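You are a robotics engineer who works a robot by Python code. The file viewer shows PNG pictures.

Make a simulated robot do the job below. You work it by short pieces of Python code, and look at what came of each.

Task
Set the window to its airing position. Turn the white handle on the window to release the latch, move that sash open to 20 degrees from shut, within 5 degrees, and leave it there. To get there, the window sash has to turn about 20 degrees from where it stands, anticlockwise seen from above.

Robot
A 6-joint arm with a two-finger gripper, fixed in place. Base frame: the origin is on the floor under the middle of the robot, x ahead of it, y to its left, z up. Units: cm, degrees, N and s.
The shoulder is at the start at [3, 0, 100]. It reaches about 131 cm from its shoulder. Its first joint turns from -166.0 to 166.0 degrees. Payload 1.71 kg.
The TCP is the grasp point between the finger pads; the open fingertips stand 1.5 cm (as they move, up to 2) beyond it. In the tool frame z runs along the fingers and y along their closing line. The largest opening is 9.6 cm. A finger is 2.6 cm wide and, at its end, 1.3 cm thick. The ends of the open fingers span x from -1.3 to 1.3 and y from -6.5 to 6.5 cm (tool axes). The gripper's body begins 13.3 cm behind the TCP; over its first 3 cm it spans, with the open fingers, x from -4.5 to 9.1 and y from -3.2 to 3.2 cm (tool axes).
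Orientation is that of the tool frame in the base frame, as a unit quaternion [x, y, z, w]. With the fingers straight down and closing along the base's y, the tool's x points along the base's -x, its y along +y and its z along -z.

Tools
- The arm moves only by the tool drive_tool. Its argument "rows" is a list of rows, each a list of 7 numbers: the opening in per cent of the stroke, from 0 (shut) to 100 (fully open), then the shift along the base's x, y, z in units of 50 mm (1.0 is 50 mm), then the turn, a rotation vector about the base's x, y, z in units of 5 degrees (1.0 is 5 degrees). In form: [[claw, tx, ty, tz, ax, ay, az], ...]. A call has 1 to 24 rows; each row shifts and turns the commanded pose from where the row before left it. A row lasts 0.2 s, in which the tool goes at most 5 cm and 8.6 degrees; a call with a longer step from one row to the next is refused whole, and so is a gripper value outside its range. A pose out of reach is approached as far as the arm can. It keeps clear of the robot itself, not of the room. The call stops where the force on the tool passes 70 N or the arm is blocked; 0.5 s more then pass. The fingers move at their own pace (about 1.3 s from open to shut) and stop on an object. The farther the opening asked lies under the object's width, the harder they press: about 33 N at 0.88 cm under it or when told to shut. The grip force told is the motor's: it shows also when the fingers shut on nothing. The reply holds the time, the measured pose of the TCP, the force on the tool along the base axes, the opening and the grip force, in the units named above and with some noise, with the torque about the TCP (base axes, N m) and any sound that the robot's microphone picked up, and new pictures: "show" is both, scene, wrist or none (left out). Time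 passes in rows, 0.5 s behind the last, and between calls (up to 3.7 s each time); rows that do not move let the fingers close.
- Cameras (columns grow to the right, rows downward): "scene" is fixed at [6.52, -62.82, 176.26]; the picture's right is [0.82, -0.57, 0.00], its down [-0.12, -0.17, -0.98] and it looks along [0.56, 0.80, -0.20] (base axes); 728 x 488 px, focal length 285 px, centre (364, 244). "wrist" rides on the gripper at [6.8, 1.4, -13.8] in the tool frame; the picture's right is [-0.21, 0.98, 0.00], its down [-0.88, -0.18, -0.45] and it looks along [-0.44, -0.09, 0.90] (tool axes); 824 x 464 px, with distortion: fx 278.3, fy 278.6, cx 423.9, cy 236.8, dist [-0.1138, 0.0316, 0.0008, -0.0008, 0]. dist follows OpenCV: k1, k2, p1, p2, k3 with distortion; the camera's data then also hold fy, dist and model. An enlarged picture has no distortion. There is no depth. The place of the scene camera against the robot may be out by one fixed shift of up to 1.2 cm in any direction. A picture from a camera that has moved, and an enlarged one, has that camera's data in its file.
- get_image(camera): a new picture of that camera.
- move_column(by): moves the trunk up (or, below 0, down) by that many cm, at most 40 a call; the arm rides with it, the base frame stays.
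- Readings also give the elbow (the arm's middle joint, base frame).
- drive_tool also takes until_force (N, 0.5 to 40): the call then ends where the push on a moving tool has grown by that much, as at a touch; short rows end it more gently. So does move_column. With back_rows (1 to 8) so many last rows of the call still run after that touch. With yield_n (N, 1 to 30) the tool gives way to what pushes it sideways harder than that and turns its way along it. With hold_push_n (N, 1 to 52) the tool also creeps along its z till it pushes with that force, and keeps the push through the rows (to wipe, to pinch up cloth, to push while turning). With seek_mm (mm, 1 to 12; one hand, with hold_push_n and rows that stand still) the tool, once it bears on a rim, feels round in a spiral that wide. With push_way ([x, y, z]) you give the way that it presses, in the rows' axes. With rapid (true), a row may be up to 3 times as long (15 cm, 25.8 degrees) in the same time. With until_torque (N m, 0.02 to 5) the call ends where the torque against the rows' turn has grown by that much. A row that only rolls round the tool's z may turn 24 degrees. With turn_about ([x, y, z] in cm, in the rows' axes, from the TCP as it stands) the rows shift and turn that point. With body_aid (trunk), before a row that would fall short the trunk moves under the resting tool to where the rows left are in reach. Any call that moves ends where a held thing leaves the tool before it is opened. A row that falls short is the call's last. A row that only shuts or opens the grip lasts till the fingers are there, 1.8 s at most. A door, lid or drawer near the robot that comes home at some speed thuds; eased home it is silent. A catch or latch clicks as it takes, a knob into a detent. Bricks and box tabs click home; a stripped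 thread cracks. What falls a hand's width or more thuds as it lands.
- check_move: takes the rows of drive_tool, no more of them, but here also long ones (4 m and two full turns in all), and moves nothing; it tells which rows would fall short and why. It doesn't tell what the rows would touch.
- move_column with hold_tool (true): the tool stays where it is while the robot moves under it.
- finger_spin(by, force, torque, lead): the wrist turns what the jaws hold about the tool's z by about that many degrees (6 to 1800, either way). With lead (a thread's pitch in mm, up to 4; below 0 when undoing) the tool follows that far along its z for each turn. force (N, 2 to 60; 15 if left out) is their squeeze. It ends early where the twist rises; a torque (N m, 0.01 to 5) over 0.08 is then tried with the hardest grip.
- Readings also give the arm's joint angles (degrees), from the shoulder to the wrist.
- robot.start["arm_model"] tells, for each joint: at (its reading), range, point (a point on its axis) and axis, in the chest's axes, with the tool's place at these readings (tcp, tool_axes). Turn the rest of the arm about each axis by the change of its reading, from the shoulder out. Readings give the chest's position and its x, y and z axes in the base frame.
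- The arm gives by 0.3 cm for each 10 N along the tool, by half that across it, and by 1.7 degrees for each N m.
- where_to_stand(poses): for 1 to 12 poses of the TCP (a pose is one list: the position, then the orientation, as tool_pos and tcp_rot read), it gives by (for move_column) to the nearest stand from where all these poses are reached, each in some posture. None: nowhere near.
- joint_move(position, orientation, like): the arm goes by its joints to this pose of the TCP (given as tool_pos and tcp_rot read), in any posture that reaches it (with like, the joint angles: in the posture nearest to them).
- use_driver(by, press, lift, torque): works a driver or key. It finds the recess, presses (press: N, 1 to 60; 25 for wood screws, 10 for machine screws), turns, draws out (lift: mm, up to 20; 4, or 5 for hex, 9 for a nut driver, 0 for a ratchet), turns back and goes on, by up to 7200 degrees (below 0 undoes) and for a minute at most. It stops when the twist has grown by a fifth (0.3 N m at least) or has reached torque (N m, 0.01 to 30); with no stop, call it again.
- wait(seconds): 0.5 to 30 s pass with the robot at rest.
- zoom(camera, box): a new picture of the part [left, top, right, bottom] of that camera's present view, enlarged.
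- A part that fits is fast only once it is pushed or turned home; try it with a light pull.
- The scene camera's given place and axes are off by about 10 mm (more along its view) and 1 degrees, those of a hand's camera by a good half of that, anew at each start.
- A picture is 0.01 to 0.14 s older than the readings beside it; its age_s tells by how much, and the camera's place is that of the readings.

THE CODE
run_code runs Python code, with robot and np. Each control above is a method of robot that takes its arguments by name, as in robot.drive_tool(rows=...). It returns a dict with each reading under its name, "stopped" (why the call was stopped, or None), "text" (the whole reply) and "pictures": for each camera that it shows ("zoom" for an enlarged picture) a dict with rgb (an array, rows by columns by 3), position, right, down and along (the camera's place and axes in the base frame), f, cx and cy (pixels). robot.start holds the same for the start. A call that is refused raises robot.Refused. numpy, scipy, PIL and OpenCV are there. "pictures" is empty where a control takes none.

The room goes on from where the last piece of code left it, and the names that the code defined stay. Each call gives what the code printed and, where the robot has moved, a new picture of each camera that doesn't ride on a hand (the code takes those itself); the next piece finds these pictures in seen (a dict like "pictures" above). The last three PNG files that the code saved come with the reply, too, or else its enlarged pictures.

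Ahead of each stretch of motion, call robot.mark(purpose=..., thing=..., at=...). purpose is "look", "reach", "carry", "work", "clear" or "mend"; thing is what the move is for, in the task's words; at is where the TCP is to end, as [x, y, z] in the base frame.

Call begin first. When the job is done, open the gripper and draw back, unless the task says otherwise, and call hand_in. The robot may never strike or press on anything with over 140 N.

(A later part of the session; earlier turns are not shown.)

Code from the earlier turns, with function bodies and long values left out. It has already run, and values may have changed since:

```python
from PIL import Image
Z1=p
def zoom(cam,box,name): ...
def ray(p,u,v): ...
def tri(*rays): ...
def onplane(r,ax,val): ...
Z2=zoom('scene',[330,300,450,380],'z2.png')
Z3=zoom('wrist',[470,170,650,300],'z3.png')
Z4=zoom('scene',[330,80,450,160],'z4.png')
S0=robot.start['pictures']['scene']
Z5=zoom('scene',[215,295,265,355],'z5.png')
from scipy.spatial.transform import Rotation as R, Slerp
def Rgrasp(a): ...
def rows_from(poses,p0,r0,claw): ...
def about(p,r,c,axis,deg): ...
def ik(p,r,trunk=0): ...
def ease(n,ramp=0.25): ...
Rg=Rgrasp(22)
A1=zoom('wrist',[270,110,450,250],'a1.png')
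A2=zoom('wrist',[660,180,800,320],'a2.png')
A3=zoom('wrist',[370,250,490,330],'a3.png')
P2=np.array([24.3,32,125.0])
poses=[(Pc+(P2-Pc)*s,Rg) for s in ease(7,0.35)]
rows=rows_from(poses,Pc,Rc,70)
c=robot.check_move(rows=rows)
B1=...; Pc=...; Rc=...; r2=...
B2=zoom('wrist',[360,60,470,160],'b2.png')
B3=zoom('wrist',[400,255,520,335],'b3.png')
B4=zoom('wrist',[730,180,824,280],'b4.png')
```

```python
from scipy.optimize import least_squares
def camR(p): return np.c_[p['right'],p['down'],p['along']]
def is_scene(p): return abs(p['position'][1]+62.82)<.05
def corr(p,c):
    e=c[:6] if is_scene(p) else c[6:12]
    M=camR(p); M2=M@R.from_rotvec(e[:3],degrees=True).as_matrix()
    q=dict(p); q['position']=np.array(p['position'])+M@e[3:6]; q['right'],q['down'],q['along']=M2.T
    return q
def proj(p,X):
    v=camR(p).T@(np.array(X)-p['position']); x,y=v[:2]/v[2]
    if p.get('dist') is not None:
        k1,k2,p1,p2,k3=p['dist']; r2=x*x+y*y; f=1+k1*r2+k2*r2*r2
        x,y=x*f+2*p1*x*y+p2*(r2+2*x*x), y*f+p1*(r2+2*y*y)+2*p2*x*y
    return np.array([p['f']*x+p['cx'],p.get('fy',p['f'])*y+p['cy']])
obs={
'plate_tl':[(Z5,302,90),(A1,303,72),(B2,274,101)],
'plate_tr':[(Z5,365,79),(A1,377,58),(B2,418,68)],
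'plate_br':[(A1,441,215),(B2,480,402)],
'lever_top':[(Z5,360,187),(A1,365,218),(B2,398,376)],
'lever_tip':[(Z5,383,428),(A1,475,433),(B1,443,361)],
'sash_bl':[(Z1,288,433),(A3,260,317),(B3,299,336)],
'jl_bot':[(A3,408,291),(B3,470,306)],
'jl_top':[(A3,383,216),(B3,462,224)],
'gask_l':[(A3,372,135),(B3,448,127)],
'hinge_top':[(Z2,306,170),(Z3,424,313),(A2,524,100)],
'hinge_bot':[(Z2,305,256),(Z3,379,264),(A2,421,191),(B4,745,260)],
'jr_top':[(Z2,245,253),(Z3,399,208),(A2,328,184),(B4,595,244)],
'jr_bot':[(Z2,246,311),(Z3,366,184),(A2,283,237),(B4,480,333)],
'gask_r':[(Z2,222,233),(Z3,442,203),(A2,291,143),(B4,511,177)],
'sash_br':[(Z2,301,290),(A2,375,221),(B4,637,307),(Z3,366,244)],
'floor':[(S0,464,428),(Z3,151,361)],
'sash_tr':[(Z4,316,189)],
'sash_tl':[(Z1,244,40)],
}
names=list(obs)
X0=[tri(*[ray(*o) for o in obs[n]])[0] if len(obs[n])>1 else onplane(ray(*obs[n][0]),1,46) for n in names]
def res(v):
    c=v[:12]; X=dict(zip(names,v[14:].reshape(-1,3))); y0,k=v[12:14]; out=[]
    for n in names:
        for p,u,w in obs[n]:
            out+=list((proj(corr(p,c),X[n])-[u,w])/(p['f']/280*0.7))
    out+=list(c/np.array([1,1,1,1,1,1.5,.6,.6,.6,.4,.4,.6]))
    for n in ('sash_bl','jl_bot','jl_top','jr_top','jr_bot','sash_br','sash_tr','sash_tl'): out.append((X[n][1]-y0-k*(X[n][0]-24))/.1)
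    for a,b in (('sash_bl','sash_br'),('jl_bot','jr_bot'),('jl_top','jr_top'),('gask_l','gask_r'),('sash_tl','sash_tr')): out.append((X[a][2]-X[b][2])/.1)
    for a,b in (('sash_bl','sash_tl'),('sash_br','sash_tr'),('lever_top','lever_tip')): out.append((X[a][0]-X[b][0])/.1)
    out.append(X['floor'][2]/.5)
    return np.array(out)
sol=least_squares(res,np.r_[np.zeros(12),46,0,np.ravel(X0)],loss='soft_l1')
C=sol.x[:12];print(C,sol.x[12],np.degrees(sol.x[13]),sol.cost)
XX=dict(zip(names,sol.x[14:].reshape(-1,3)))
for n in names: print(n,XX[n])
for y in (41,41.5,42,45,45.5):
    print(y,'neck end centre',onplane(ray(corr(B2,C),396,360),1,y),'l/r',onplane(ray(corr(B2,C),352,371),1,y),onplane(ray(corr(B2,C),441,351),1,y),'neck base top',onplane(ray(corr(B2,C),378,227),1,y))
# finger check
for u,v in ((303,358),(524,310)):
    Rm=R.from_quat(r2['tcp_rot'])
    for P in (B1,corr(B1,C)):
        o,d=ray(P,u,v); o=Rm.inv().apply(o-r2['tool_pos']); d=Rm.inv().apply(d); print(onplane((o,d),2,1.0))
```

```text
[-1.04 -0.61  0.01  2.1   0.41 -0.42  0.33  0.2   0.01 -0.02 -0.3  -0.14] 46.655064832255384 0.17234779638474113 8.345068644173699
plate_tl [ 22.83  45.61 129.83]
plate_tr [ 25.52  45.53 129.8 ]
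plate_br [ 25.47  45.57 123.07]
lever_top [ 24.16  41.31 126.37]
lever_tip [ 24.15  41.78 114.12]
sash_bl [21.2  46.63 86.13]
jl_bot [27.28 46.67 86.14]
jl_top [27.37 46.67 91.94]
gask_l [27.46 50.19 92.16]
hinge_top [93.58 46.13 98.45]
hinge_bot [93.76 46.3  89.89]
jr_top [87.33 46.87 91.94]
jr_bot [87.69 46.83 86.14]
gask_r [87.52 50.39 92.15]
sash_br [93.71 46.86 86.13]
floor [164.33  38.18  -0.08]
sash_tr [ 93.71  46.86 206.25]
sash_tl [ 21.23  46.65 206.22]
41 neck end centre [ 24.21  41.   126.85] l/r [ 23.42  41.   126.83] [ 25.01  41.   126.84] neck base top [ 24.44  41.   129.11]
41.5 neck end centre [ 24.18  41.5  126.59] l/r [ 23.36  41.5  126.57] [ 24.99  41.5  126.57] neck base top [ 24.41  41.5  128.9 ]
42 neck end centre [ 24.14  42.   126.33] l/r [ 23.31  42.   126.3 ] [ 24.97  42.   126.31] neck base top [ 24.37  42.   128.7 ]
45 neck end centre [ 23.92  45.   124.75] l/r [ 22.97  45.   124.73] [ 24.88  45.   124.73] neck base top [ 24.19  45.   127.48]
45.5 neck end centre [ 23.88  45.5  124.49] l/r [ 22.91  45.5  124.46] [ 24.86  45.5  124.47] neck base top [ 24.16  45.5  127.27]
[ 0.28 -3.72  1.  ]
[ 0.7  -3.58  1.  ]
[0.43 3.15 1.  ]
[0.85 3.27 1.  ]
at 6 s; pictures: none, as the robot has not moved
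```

```python
PIV=np.array([24.12,42,126.3]); H=np.array([93.7,46.2,0])
G=np.array([24.12,42.0,118.8])
poses=[(Pc+(G-Pc)*s,Rg) for s in ease(8,0.4)]
rows=rows_from(poses,Pc,Rc,np.linspace(70,48,8))
chk=[(G,Rg)]+[about(G,Rg,PIV,[0,-1,0],t) for t in range(10,91,10)]
pt,rt=chk[-1]
chk+=[about(pt,rt,H,[0,0,1],t) for t in range(2,25,2)]
print(robot.check_move(rows=rows_from(chk,Pc,Rc,50))['text'])
robot.mark(purpose='reach',thing='white handle on the window',at=G.tolist())
r=robot.drive_tool(rows=rows,show='wrist');print(r['text'])
Pc=G
W3=r['pictures']['wrist'];Image.fromarray(W3['rgb']).save('w3.png')
C1=zoom('wrist',[330,100,520,330],'c1.png')
```

```text
every row is in reach
clock: 8.3
tool_pos: [24.05, 41.73, 118.82]
tcp_rot: [0.588, 0.584, 0.394, -0.396]
ft_force: [-0.9, -0.8, 0.5]
moment: [0.02, 0.01, -0.01]
opening: 4.6
grip_force: 0.0
joint angles: [-43.9, -34.0, 0.0, 106.0, 60.6, 49.7, 109.4]
elbow: [-17.14, -19.36, 141.51]
joints allow a turn about the tool's z of: [60.0, -280.0]
trunk travel left (down, up): [-16.7, 22.3]
chest position: [1.62, -0.18, 99.93]
chest axes: [[0.9999, 0.0, -0.0153], [0.0, 1.0, 0.0001], [0.0153, -0.0001, 0.9999]]
at 8 s; pictures: scene, w3.png, c1.png
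```

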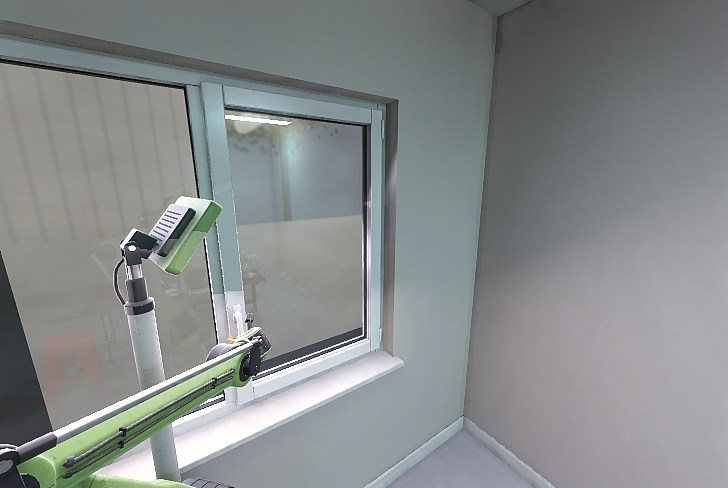

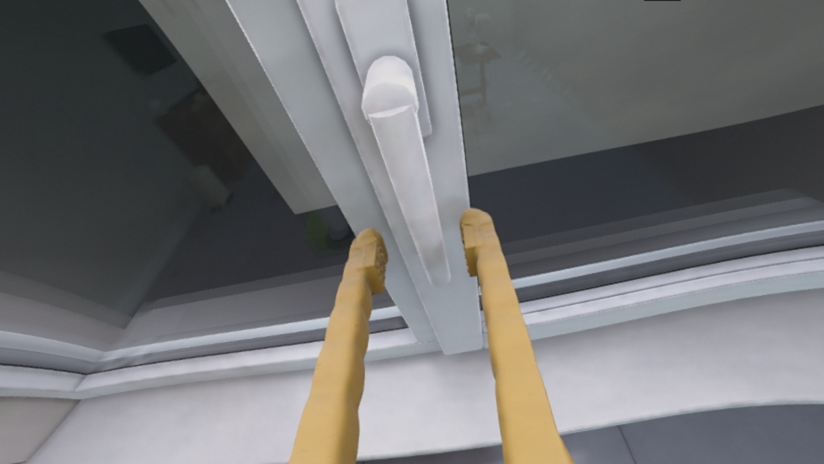

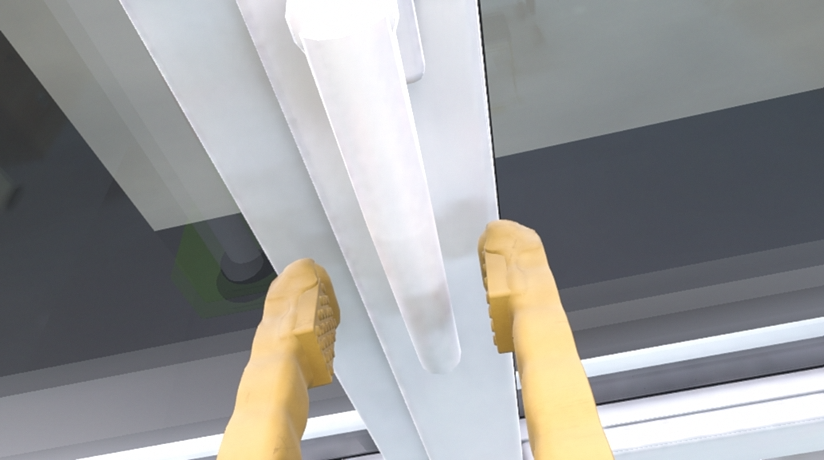

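```python
C2=zoom('wrist',[340,40,450,150],'c2.png')
for cc in (np.zeros(12),C):
    f=lambda *L: tri(*[ray(corr(p,cc),u,v) for p,u,v in L])
    print('top',f((A1,365,218),(B2,398,376),(W3,392,116)))
    print('topL',f((A1,342,216),(B2,352,371),(W3,369,115)))
    print('topR',f((A1,387,206),(B2,441,351),(W3,411,106)))
    print('tip',f((A1,475,433),(B1,443,361),(C1,443,373)))
    print('pl br',f((A1,441,215),(B2,480,402),(C1,424,76)))
```

```text
top (array([ 24.12,  40.76, 126.12]), [0.03405461081234759, 0.09938004653379236, 0.1133650576450185])
topL (array([ 23.31,  41.02, 126.24]), [0.05535854061304399, 0.09489068540067579, 0.10870231894050406])
topR (array([ 24.88,  41.11, 126.19]), [0.032123969559953294, 0.08438735675549736, 0.06957291526497619])
tip (array([ 24.11,  40.92, 114.34]), [0.05657843555873798, 0.11465459463058929, 0.07727502804004042])
pl br (array([ 25.37,  44.96, 122.85]), [0.03706573720190139, 0.06803722936339704, 0.09291979474694073])
top (array([ 24.21,  41.26, 126.35]), [0.03227476161192328, 0.07235402196799266, 0.09402786035626978])
topL (array([ 23.39,  41.53, 126.48]), [0.04299820278154621, 0.07405479898607412, 0.07879629499766788])
topR (array([ 24.99,  41.6 , 126.43]), [0.027568254606610255, 0.07847239703752303, 0.07386489498593679])
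tip (array([ 24.29,  41.15, 114.76]), [0.05808396702218516, 0.1152508798958634, 0.0787906260857285])
pl br (array([ 25.51,  45.48, 123.08]), [0.06935286548416576, 0.04437677454733812, 0.10779693513597119])
at 8 s; pictures: c2.png
```

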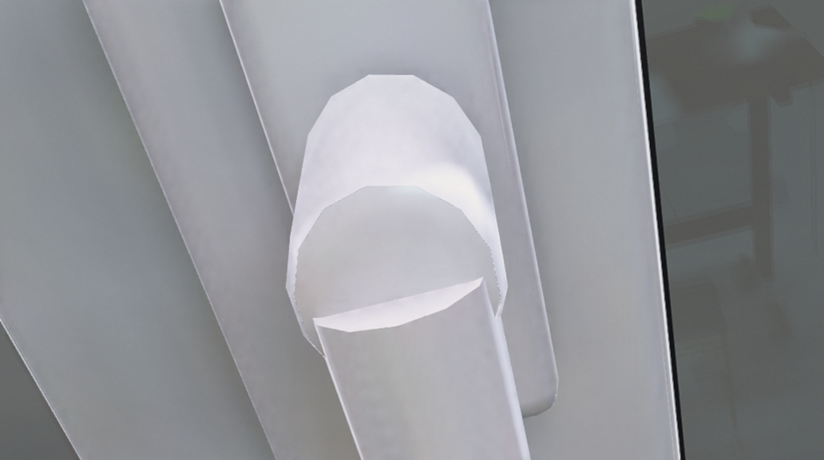

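```python
for cc,y in ((np.zeros(12),41.06),(C,41.56)):
    pts=np.array([onplane(ray(corr(C2,cc),u,v),1,y) for u,v in ((364,186),(417,186),(465,212),(496,251),(501,298),(324,210),(302,245),(296,285),(303,326))])[:,[0,2]]
    A=np.c_[2*pts,np.ones(len(pts))];s=np.linalg.lstsq(A,(pts**2).sum(1),rcond=None)[0];print(s[:2],np.sqrt(s[2]+s[0]**2+s[1]**2))
robot.mark(purpose='reach',thing='white handle on the window',at=G.tolist())
r=robot.drive_tool(rows=[[0,0,0,0,0,0,0]],show='wrist');print(r['text'])
Image.fromarray(r['pictures']['wrist']['rgb']).save('w4.png')
```

```text
[ 24.22 126.23] 0.9331924916158887
[ 24.28 126.45] 0.9658802797730058
clock: 9.4
tool_pos: [24.35, 41.67, 118.85]
tcp_rot: [0.588, 0.585, 0.396, -0.393]
ft_force: [16.0, 0.6, -0.4]
mean force: [6.41, -0.13, -0.09]
moment: [0.0, -0.13, -0.06]
opening: 1.6
grip_force: 31.6
joint angles: [-43.8, -33.9, 0.0, 106.0, 60.4, 49.4, 109.2]
elbow: [-17.3, -19.06, 141.43]
joints allow a turn about the tool's z of: [60.0, -280.0]
trunk travel left (down, up): [-16.7, 22.3]
chest position: [1.73, -0.08, 99.98]
chest axes: [[0.9999, 0.0, -0.0166], [0.0, 1.0, 0.0], [0.0166, 0.0, 0.9999]]
at 9 s; pictures: scene, w4.png
```

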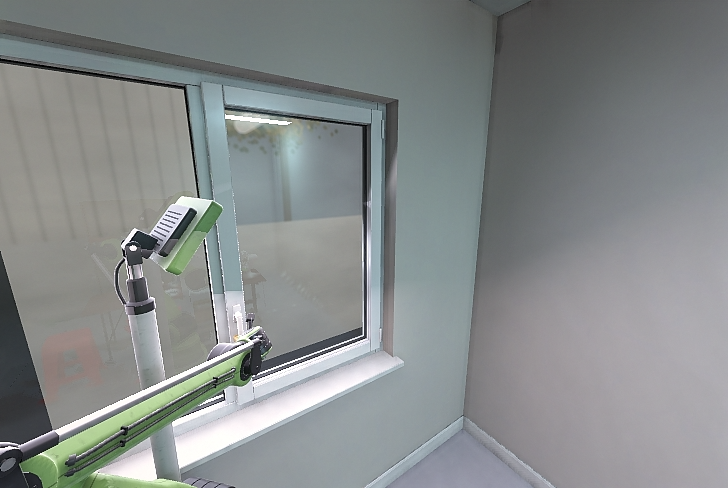

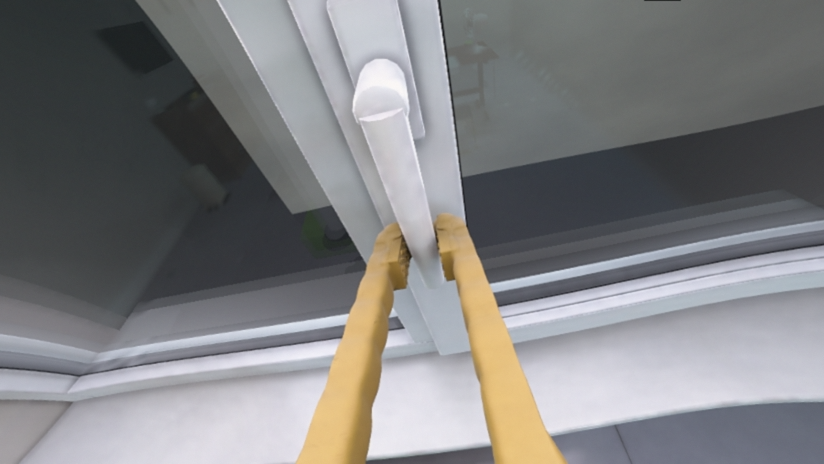

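```python
PIV=np.array([24.38,42,126.38]); G2=np.array([24.38,42.0,118.8])
angs=90*ease(22,0.2)
poses=[about(G2,Rg,PIV,[0,-1,0],t) for t in angs]
rows=rows_from(poses,Pc,Rc,0)
print(robot.check_move(rows=rows)['text'])
robot.mark(purpose='work',thing='white handle on the window',at=poses[-1][0].tolist())
r=robot.drive_tool(rows=rows,until_force=40,show='wrist');print(r['text'])
Image.fromarray(r['pictures']['wrist']['rgb']).save('w5.png')
print((R.from_quat(r['tcp_rot'])*Rg.inv()).as_rotvec(degrees=True),poses[-1][0])
```

```text
every row is in reach
clock: 15.1
tool_pos: [32.0, 41.87, 126.45]
tcp_rot: [0.141, 0.698, 0.689, 0.132]
ft_force: [3.2, 0.2, -33.8]
moment: [-0.23, 0.31, 0.03]
opening: 1.43
grip_force: 32.3
joint angles: [-46.6, -35.0, 0.0, 107.3, 88.9, 21.1, 0.7]
elbow: [-16.84, -20.98, 140.85]
joints allow a turn about the tool's z of: [170.0, -170.0]
trunk travel left (down, up): [-16.7, 22.3]
chest position: [1.58, 0.06, 99.86]
chest axes: [[0.9999, 0.0002, -0.0164], [-0.0002, 1.0, -0.0009], [0.0164, 0.0009, 0.9999]]
[ -0.66 -89.14   0.24] [ 31.96  42.   126.38]
at 15 s; pictures: scene, w5.png
```

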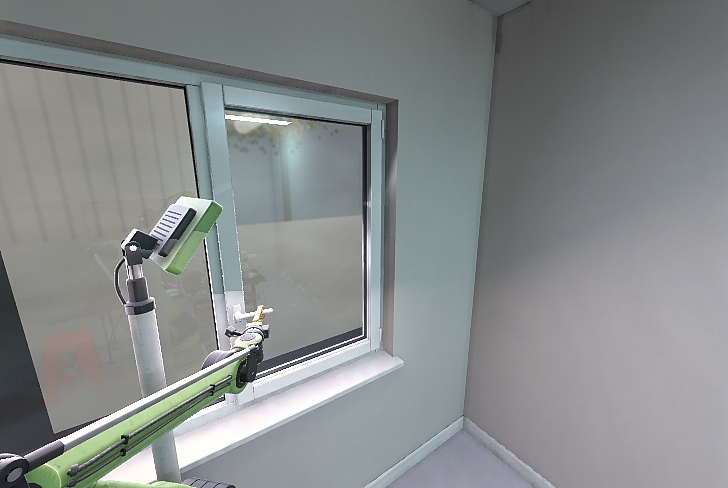

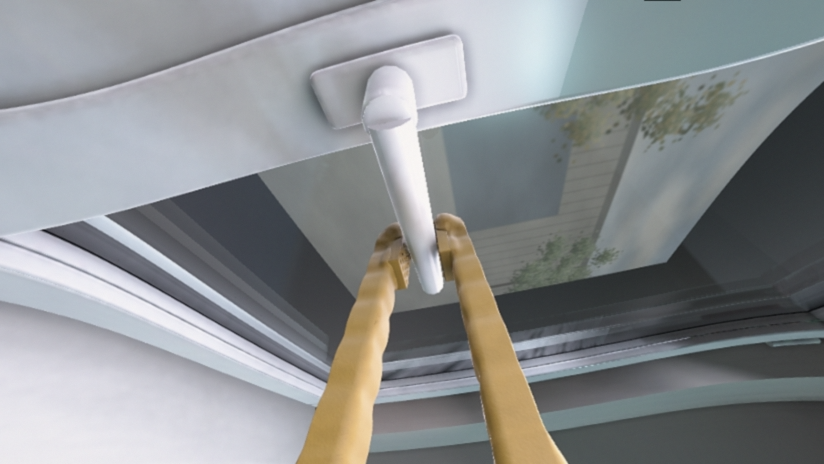

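```python
r5=r; W5=r['pictures']['wrist']
Pc,Rc=poses[-1]
Pt,Rt=Pc.copy(),Rc
ss=ease(24,0.25)
poses=[]
for i,s in enumerate(ss):
    p,q=about(Pt,Rt,H,[0,0,1],20*s)
    poses.append((p+np.array([0,0,-0.4*min(1,(i+1)/2)]),q))
rows=rows_from(poses,Pc,Rc,0)
c=robot.check_move(rows=rows);print(c['text'])
if 'would fall short' not in c['text']:
    robot.mark(purpose='work',thing='window sash',at=poses[-1][0].tolist())
    r=robot.drive_tool(rows=rows,until_force=38,show='wrist');print(r['text'])
    Image.fromarray(r['pictures']['wrist']['rgb']).save('w6.png')
    print((R.from_quat(r['tcp_rot'])*Rt.inv()).as_rotvec(degrees=True),poses[-1][0])
```

```text
every row is in reach
clock: 24.5
tool_pos: [37.29, 21.04, 126.46]
tcp_rot: [0.018, 0.709, 0.705, 0.009]
ft_force: [5.8, 2.4, -5.3]
moment: [-0.29, 0.53, 0.03]
opening: 1.43
grip_force: 33.4
joint angles: [7.6, -24.6, 0.0, 113.3, 89.6, 95.4, -0.2]
elbow: [-17.55, 2.63, 145.55]
joints allow a turn about the tool's z of: [170.0, -170.0]
trunk travel left (down, up): [-16.7, 22.3]
chest position: [1.57, 0.06, 99.95]
chest axes: [[0.9999, -0.0001, -0.0161], [0.0001, 1.0, -0.0003], [0.0161, 0.0003, 0.9999]]
[-0.18  0.78 19.81] [ 37.12  21.14 125.98]
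at 25 s; pictures: scene, w6.png
```

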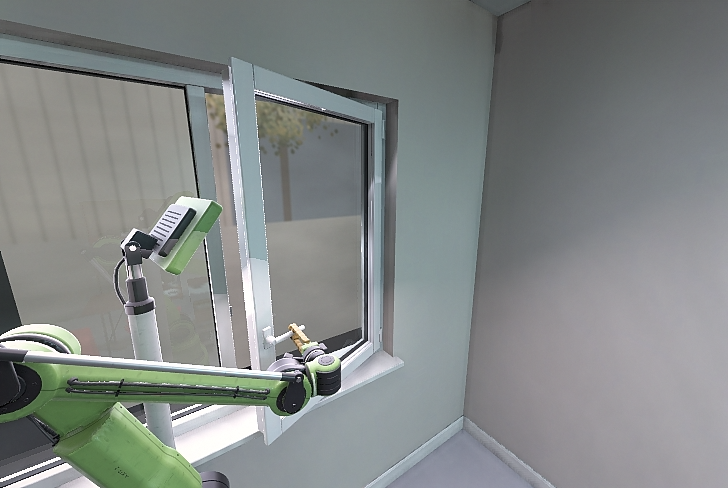

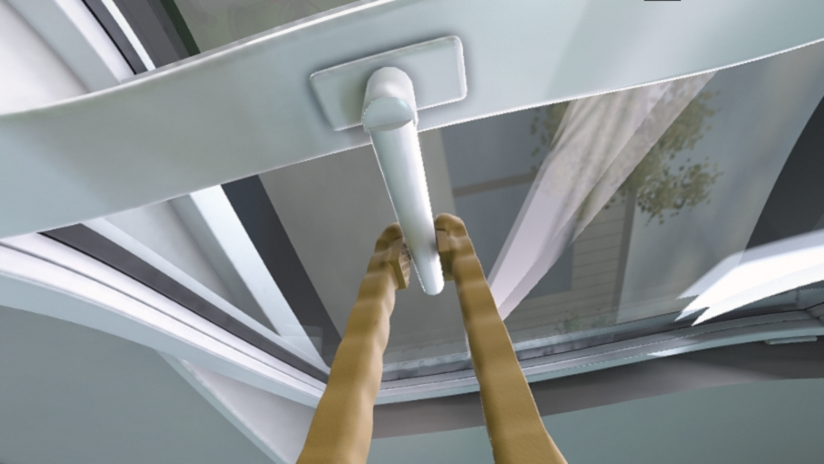

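```python
r6=r
Pc,Rc=poses[-1]
PE=np.array([44.5,7.5,126.2])
poses_r=[(Pc+(PE-Pc)*s,R.from_rotvec([0,0,-16*s],degrees=True)*Rc) for s in ease(9,0.35)]
rows_r=[[65,0,0,0,0,0,0]]+rows_from(poses_r,Pc,Rc,np.linspace(72,100,9))
print(robot.check_move(rows=rows_r)['text'],ik(*poses_r[-1]))
D1=zoom('scene',[200,40,290,100],'d1.png')
D2=zoom('scene',[230,400,320,460],'d2.png')
for n,P in (('sash_tl',D1),('sash_bl',D2)):
    for t in (15,18,20,22,25): print(n,t,proj(corr(P,C),about(XX[n],Rg,H,[0,0,1],t)[0]))
```

```text
every row is in reach {'az': -26, 'lean': -15, 'elb': 129, 'q6': 97, 'e': [-9.0, 5.0, 148.0]}
sash_tl 15 [148.79 200.07]
sash_tl 18 [202.13 170.05]
sash_tl 20 [243.07 150.08]
sash_tl 22 [288.43 130.26]
sash_tl 25 [364.92 100.98]
sash_bl 15 [214.21 289.57]
sash_bl 18 [260.87 338.12]
sash_bl 20 [295.49 369.94]
sash_bl 22 [332.95 401.18]
sash_bl 25 [394.42 446.65]
at 25 s; pictures: scene, d1.png, d2.png
```

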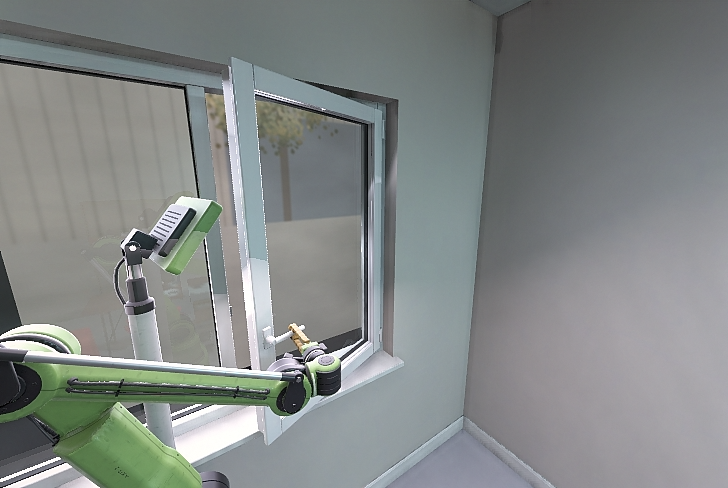

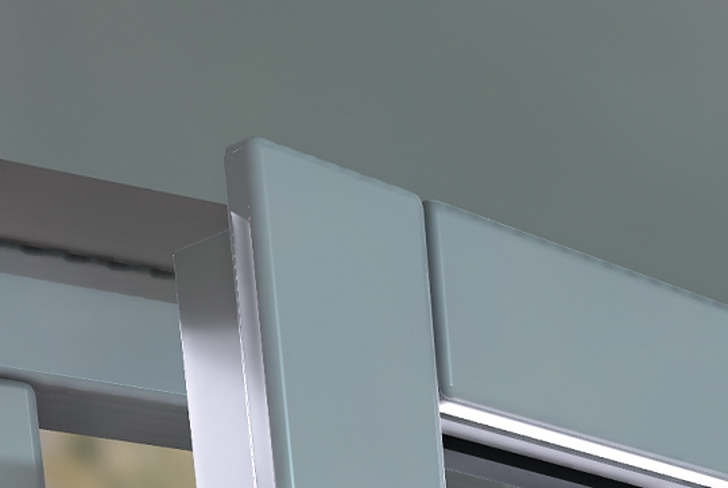

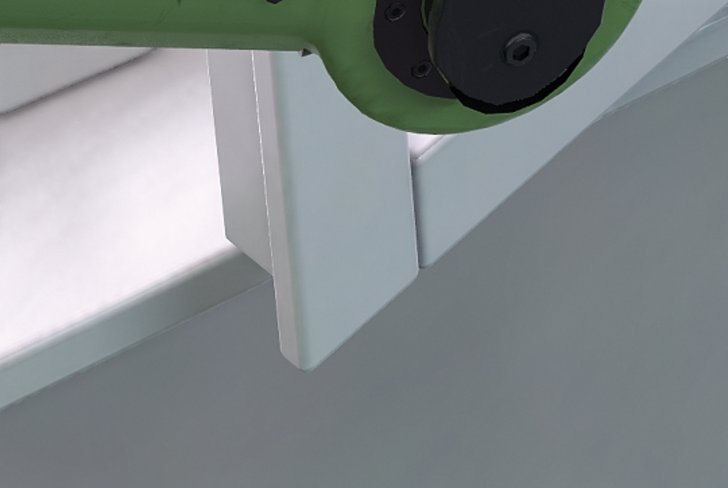

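```python
robot.mark(purpose='clear',thing='white handle on the window',at=PE.tolist())
r=robot.drive_tool(rows=rows_r,show='wrist');print(r['text'])
Image.fromarray(r['pictures']['wrist']['rgb']).save('w7.png')
E1=zoom('scene',[200,40,290,100],'e1.png')
```

```text
clock: 28.9
tool_pos: [44.29, 7.3, 126.37]
tcp_rot: [0.114, 0.697, 0.7, 0.109]
ft_force: [0.0, 0.9, 0.2]
moment: [0.01, -0.01, 0.03]
opening: 9.61
grip_force: 0.0
joint angles: [27.9, -18.2, 0.0, 116.5, 90.5, 99.7, -0.3]
elbow: [-10.62, 7.27, 147.44]
joints allow a turn about the tool's z of: [170.0, -170.0]
trunk travel left (down, up): [-16.7, 22.3]
chest position: [1.52, 0.04, 99.95]
chest axes: [[0.9999, 0.0002, -0.0156], [-0.0002, 1.0, 0.0], [0.0156, 0.0, 0.9999]]
at 29 s; pictures: scene, w7.png, e1.png
```

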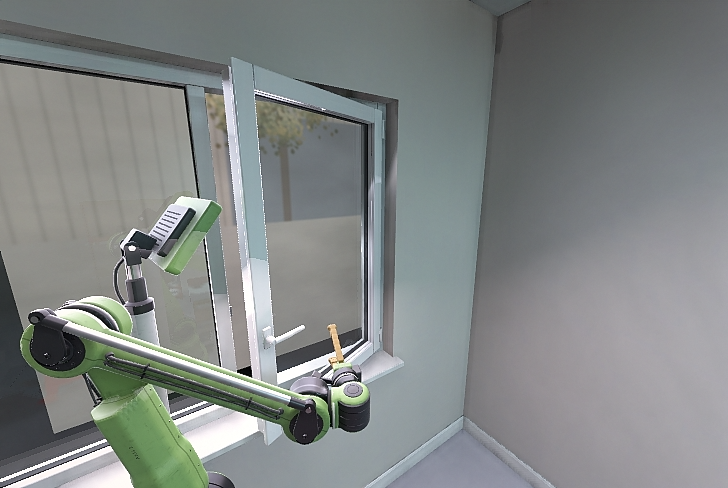

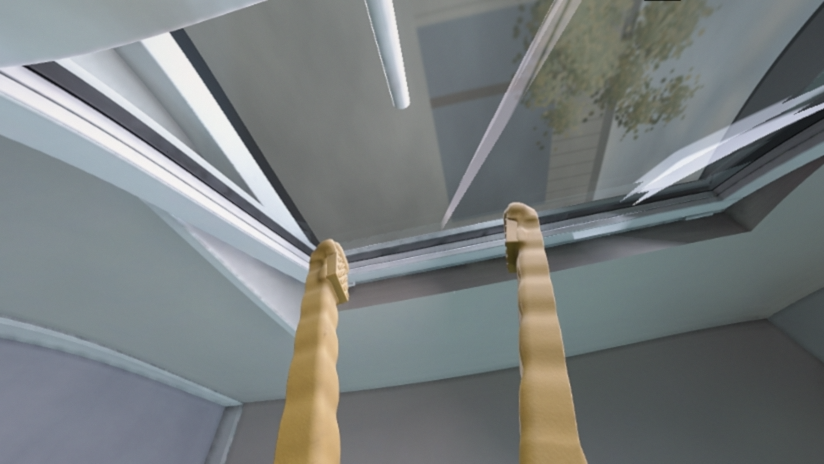

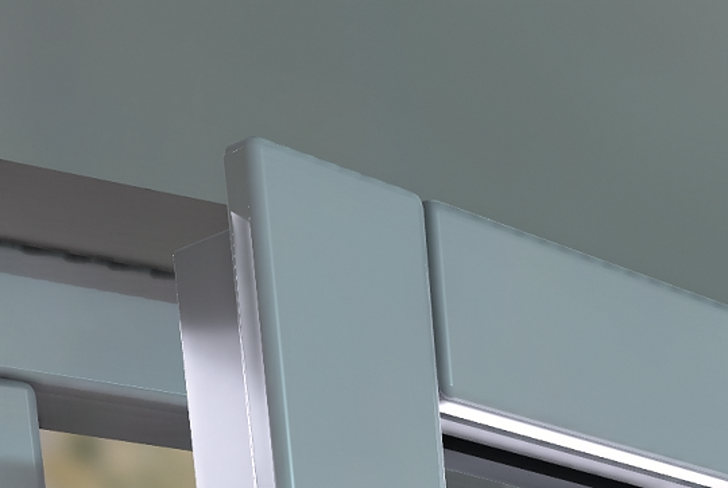

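Request:
hand_in()

```text
Handed in.
```

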